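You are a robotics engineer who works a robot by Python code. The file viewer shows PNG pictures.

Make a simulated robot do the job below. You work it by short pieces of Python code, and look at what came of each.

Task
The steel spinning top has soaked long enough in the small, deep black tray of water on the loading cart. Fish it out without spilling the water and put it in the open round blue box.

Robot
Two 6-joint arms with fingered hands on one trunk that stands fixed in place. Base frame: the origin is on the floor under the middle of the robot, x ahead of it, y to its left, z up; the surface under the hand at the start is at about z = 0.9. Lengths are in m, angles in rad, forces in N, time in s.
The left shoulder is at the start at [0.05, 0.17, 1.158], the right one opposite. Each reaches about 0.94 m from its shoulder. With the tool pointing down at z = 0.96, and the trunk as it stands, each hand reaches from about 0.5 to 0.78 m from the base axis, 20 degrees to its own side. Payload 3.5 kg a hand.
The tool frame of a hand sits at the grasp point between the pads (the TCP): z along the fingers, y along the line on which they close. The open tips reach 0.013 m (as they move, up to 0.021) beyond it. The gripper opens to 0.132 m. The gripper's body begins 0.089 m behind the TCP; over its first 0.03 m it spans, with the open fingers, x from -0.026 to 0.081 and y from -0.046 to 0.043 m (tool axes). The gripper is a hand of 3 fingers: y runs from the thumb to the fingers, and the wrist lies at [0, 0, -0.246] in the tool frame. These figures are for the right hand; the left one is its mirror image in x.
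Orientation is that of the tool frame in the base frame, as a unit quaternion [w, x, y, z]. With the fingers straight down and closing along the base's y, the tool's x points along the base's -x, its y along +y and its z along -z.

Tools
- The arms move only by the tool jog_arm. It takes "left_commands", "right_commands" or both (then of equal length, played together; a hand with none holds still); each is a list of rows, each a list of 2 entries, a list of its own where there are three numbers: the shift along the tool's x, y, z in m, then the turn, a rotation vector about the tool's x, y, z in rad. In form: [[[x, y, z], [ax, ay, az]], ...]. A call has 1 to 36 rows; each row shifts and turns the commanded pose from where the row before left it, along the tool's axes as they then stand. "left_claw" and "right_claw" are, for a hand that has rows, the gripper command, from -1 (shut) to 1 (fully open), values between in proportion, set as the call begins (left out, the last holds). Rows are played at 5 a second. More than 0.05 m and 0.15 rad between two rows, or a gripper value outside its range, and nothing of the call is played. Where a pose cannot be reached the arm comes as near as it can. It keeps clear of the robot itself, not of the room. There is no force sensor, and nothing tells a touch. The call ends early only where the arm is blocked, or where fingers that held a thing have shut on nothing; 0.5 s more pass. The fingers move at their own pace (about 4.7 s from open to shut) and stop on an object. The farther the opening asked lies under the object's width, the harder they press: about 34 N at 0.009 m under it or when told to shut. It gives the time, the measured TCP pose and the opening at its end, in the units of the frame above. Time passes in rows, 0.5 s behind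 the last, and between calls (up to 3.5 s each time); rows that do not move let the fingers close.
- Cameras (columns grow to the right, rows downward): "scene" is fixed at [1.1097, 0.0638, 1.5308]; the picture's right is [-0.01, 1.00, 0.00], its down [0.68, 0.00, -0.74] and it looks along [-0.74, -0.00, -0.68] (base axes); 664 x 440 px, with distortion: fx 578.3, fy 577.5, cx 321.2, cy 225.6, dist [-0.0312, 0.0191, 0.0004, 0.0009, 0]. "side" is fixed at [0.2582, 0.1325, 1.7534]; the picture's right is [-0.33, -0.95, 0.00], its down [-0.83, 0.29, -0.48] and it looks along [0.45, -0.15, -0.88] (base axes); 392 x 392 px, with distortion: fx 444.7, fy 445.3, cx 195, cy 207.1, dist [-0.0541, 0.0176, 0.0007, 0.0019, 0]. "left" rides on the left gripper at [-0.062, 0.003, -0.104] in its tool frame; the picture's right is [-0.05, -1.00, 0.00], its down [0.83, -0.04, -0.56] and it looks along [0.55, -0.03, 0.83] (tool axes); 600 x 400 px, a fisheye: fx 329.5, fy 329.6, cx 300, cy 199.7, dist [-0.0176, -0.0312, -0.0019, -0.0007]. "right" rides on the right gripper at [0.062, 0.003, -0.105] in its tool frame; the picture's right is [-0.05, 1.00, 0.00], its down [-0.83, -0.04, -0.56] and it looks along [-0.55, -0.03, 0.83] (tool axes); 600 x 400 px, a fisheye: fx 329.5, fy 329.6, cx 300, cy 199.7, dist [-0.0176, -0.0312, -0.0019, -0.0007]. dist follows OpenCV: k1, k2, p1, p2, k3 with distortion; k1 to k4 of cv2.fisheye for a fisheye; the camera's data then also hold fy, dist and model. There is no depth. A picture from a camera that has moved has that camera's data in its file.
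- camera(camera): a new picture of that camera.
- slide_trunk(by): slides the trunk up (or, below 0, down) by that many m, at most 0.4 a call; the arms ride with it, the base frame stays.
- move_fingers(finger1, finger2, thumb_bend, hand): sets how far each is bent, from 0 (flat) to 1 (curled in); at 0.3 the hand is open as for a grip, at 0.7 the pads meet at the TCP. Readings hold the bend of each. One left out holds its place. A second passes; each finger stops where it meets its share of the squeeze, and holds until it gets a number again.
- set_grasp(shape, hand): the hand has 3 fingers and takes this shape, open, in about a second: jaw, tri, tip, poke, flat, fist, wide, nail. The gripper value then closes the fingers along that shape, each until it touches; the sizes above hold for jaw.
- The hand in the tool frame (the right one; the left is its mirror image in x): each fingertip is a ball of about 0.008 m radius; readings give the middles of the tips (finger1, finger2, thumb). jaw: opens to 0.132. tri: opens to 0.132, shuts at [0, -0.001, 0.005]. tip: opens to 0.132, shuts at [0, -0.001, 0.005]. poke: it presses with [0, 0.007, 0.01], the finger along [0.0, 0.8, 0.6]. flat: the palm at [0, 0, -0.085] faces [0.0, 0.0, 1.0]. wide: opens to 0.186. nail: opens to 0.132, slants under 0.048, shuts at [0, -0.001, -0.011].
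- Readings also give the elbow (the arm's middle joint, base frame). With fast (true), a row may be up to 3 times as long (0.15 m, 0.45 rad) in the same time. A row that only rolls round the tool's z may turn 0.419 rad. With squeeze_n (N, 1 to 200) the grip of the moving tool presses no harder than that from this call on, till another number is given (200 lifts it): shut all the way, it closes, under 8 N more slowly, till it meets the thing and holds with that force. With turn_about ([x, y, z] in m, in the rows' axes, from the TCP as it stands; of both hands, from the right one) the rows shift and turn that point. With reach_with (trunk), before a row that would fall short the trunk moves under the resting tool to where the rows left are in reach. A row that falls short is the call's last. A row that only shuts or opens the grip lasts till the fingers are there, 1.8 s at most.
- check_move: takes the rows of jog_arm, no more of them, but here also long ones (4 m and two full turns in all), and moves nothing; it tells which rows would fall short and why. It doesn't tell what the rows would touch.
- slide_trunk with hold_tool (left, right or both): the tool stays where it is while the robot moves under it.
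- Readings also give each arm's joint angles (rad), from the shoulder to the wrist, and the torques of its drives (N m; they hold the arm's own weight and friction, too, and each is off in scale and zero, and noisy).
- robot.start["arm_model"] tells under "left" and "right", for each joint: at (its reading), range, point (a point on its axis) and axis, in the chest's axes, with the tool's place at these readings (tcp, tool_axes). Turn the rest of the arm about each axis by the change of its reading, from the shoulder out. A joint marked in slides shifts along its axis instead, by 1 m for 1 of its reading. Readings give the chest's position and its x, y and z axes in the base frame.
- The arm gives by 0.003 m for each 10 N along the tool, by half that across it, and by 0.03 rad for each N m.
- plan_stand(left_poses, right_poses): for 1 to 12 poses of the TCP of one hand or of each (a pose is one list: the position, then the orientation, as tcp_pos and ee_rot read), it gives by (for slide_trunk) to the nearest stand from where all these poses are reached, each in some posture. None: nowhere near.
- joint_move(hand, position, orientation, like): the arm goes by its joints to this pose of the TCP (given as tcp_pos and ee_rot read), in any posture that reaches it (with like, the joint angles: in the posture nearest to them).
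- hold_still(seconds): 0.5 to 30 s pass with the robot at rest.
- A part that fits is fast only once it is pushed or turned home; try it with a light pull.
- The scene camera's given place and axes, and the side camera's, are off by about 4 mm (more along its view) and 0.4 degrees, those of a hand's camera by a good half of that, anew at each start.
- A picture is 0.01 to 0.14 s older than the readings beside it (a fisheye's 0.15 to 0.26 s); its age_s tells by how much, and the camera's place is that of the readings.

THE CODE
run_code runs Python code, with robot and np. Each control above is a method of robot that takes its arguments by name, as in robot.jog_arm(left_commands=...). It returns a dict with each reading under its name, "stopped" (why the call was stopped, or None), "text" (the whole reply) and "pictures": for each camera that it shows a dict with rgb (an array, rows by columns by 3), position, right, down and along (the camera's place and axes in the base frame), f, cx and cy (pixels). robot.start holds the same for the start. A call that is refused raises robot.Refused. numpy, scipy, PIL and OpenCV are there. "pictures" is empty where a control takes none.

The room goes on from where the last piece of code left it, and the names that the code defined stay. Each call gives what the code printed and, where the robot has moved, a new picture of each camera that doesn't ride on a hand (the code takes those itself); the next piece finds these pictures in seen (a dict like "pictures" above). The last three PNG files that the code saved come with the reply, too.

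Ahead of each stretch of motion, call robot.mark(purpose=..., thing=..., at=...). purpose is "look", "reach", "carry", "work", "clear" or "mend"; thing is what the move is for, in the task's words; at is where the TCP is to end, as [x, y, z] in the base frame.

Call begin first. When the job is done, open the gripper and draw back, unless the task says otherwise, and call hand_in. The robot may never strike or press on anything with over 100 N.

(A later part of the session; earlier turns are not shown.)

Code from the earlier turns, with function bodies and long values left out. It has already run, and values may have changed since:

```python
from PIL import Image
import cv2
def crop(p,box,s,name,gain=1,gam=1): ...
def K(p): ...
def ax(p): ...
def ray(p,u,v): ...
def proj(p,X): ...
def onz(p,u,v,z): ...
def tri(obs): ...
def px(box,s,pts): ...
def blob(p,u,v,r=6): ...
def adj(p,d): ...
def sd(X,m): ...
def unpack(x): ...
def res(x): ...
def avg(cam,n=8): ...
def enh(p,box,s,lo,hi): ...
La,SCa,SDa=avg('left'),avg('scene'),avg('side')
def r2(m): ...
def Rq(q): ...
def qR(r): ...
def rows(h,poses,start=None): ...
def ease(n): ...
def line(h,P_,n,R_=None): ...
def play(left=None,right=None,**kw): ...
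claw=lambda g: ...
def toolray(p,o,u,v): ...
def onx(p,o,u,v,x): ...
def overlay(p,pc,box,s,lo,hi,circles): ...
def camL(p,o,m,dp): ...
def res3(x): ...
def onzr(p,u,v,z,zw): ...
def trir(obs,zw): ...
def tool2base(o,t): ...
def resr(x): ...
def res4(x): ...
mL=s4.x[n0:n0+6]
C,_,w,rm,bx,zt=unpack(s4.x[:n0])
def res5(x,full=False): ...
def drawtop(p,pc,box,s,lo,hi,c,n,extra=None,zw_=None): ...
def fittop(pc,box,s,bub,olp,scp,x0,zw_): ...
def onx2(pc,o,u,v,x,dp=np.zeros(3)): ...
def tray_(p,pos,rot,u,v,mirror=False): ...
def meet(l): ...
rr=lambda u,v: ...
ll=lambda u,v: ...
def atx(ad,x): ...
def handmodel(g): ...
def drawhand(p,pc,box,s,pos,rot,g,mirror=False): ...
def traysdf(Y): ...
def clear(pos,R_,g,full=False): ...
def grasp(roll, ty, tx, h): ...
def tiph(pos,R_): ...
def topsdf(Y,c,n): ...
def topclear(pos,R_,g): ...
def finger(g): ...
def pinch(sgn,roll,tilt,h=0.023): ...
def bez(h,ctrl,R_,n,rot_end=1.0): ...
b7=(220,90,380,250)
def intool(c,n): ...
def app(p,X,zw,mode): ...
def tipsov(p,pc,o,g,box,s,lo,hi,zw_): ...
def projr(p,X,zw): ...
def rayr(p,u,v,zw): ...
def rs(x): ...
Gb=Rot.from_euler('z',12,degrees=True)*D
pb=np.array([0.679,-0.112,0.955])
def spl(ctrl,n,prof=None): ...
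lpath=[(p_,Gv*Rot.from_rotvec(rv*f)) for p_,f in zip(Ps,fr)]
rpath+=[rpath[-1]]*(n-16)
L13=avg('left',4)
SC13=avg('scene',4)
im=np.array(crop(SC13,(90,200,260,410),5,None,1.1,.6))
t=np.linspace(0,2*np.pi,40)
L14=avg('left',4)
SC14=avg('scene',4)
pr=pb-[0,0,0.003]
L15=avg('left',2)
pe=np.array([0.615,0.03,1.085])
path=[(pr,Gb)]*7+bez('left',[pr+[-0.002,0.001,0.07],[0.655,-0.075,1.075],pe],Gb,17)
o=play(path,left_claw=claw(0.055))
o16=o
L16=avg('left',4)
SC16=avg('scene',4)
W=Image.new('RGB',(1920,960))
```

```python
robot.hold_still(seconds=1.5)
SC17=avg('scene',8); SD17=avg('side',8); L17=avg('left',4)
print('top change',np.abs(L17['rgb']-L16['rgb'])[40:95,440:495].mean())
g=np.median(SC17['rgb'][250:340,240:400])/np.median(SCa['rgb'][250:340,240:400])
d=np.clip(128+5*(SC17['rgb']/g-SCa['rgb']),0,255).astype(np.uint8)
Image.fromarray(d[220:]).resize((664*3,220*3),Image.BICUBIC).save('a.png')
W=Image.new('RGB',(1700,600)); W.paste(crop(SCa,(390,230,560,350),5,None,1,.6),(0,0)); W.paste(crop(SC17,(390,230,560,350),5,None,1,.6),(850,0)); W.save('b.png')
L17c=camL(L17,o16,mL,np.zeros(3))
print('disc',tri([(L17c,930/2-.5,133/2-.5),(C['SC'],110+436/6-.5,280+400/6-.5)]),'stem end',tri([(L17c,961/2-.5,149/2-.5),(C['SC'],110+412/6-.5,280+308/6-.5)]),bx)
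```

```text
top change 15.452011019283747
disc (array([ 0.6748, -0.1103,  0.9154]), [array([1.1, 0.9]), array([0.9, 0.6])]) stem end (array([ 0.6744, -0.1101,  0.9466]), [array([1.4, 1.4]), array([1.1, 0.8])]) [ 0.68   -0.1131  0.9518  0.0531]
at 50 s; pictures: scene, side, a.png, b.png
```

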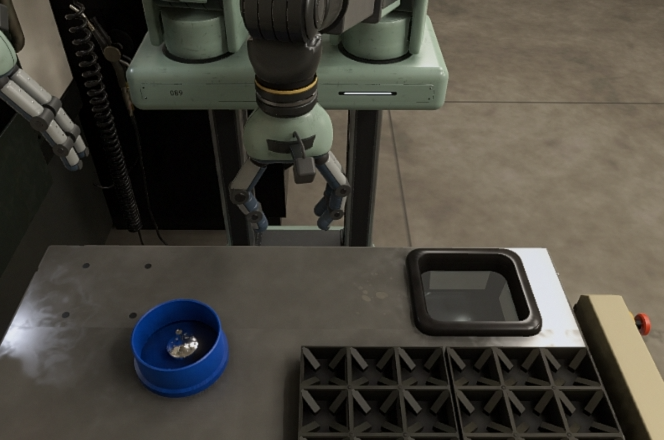

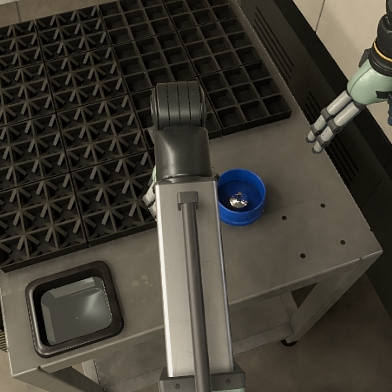

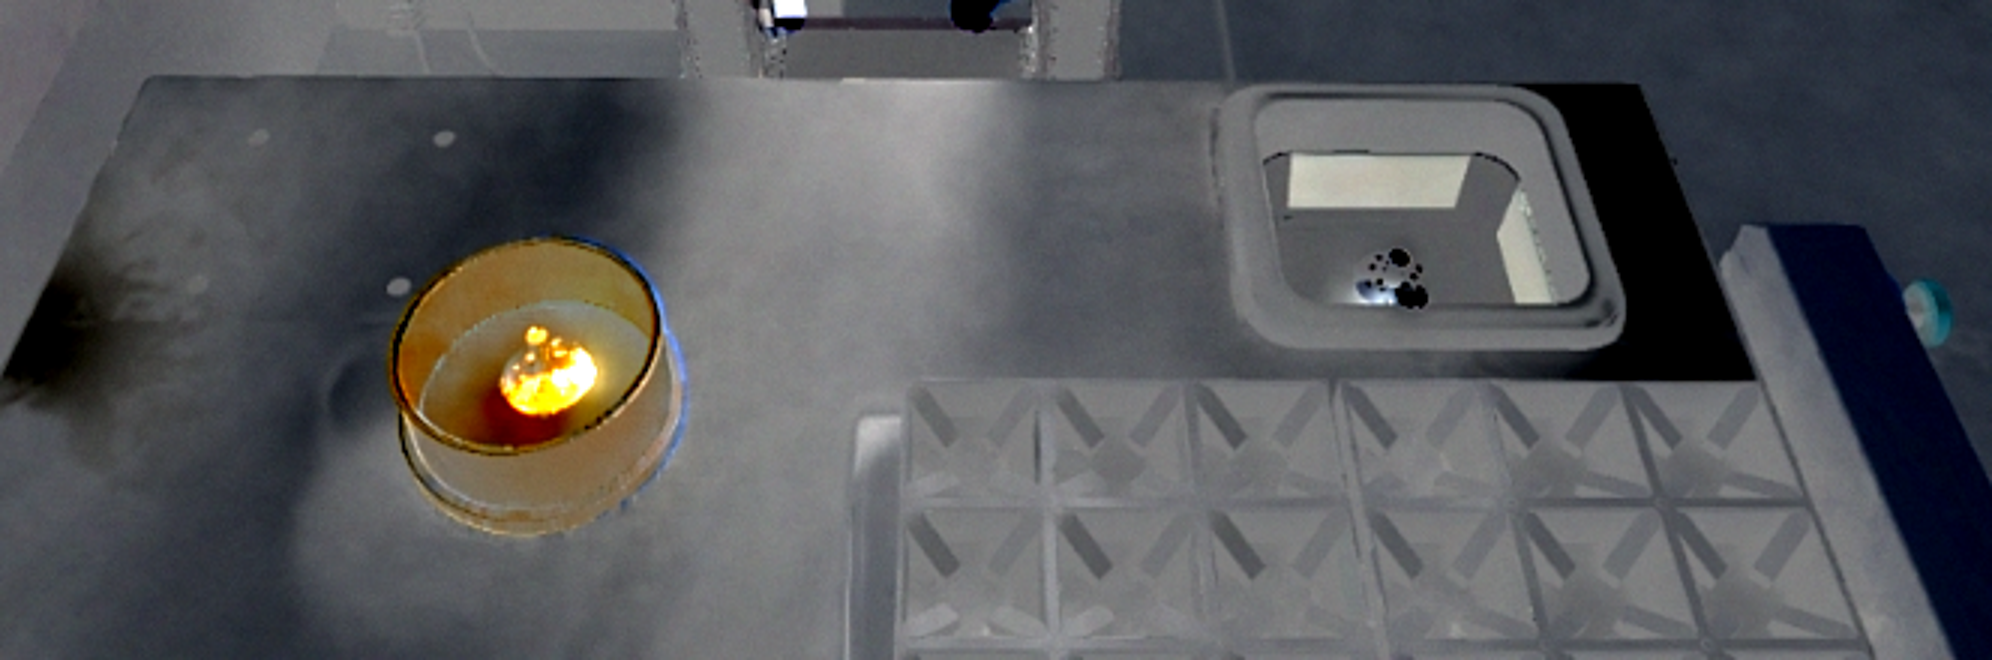

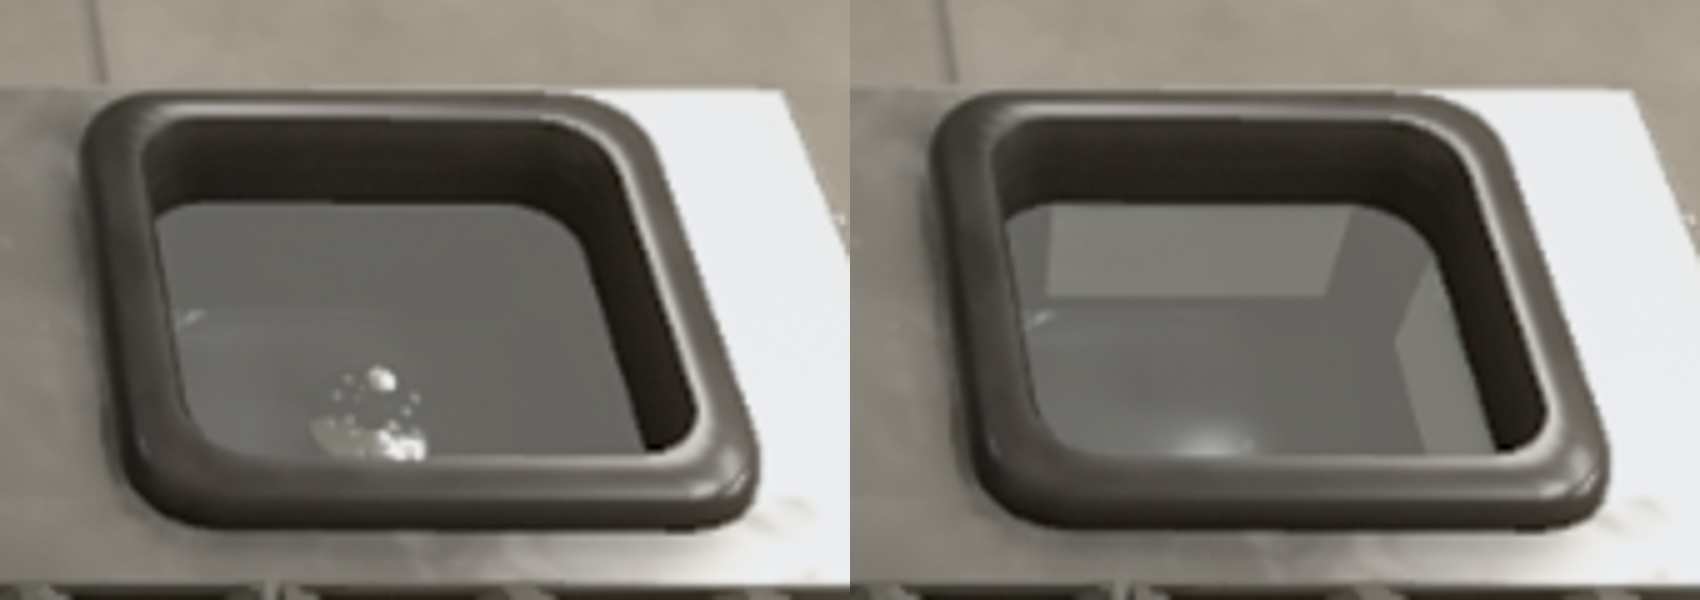

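```python
robot.hold_still(seconds=1.5)
SC18=avg('scene',8); L18=avg('left',4)
print(np.abs(L18['rgb']-L17['rgb'])[40:95,440:495].mean(),np.abs(SC18['rgb']-SC17['rgb'])[325:362,163:202].mean(),np.abs(SC16['rgb']-SC17['rgb'])[325:362,163:202].mean())
W=Image.new('RGB',(1800,1200))
for i,(a,b) in enumerate(((L16,SC16),(L17,SC17),(L18,SC18))):
    W.paste(crop(a,(420,10,540,130),5,None,1,.7),(600*i,0)); W.paste(crop(b,(152,312,212,372),10,None,1,.7),(600*i,600))
W.save('a.png')
```

```text
0.5630853994490358 0.3087606837606838 0.3998036498036498
at 52 s; pictures: scene, side, a.png
```

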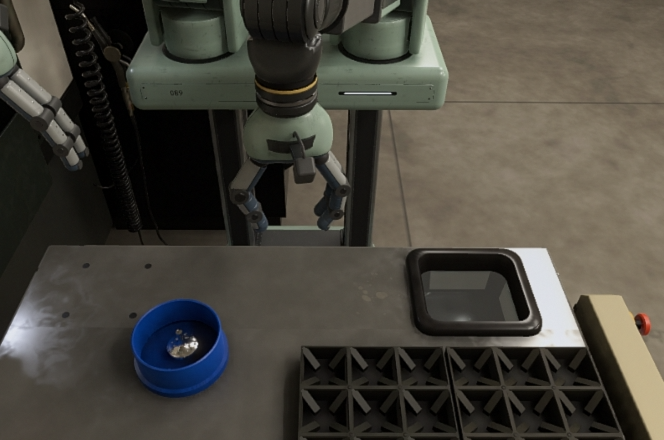

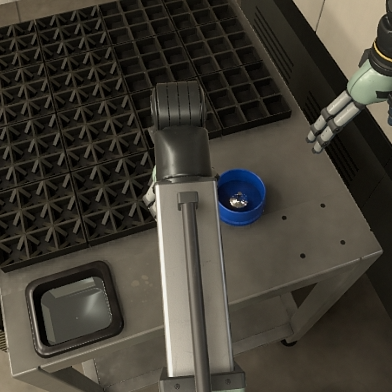

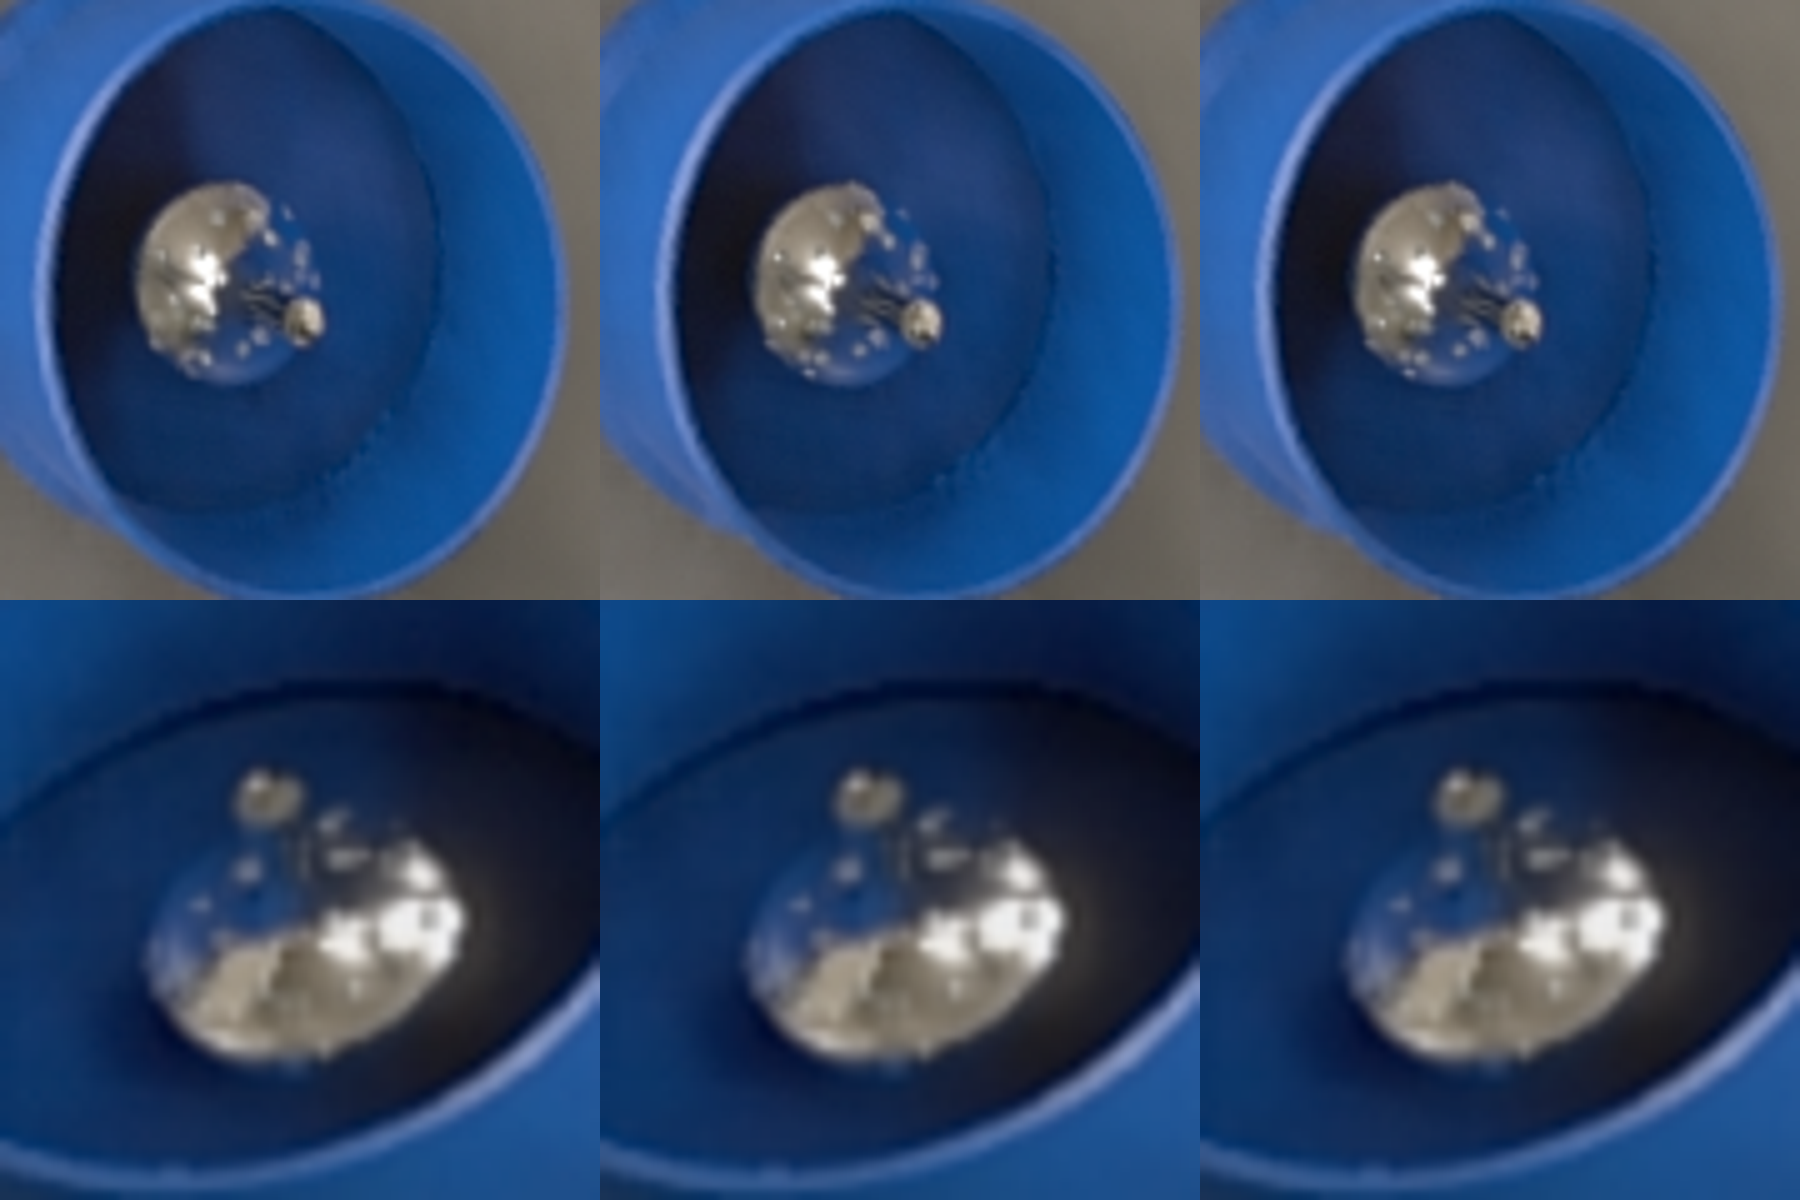

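Request:
hand_in()

```text
Handed in.
```

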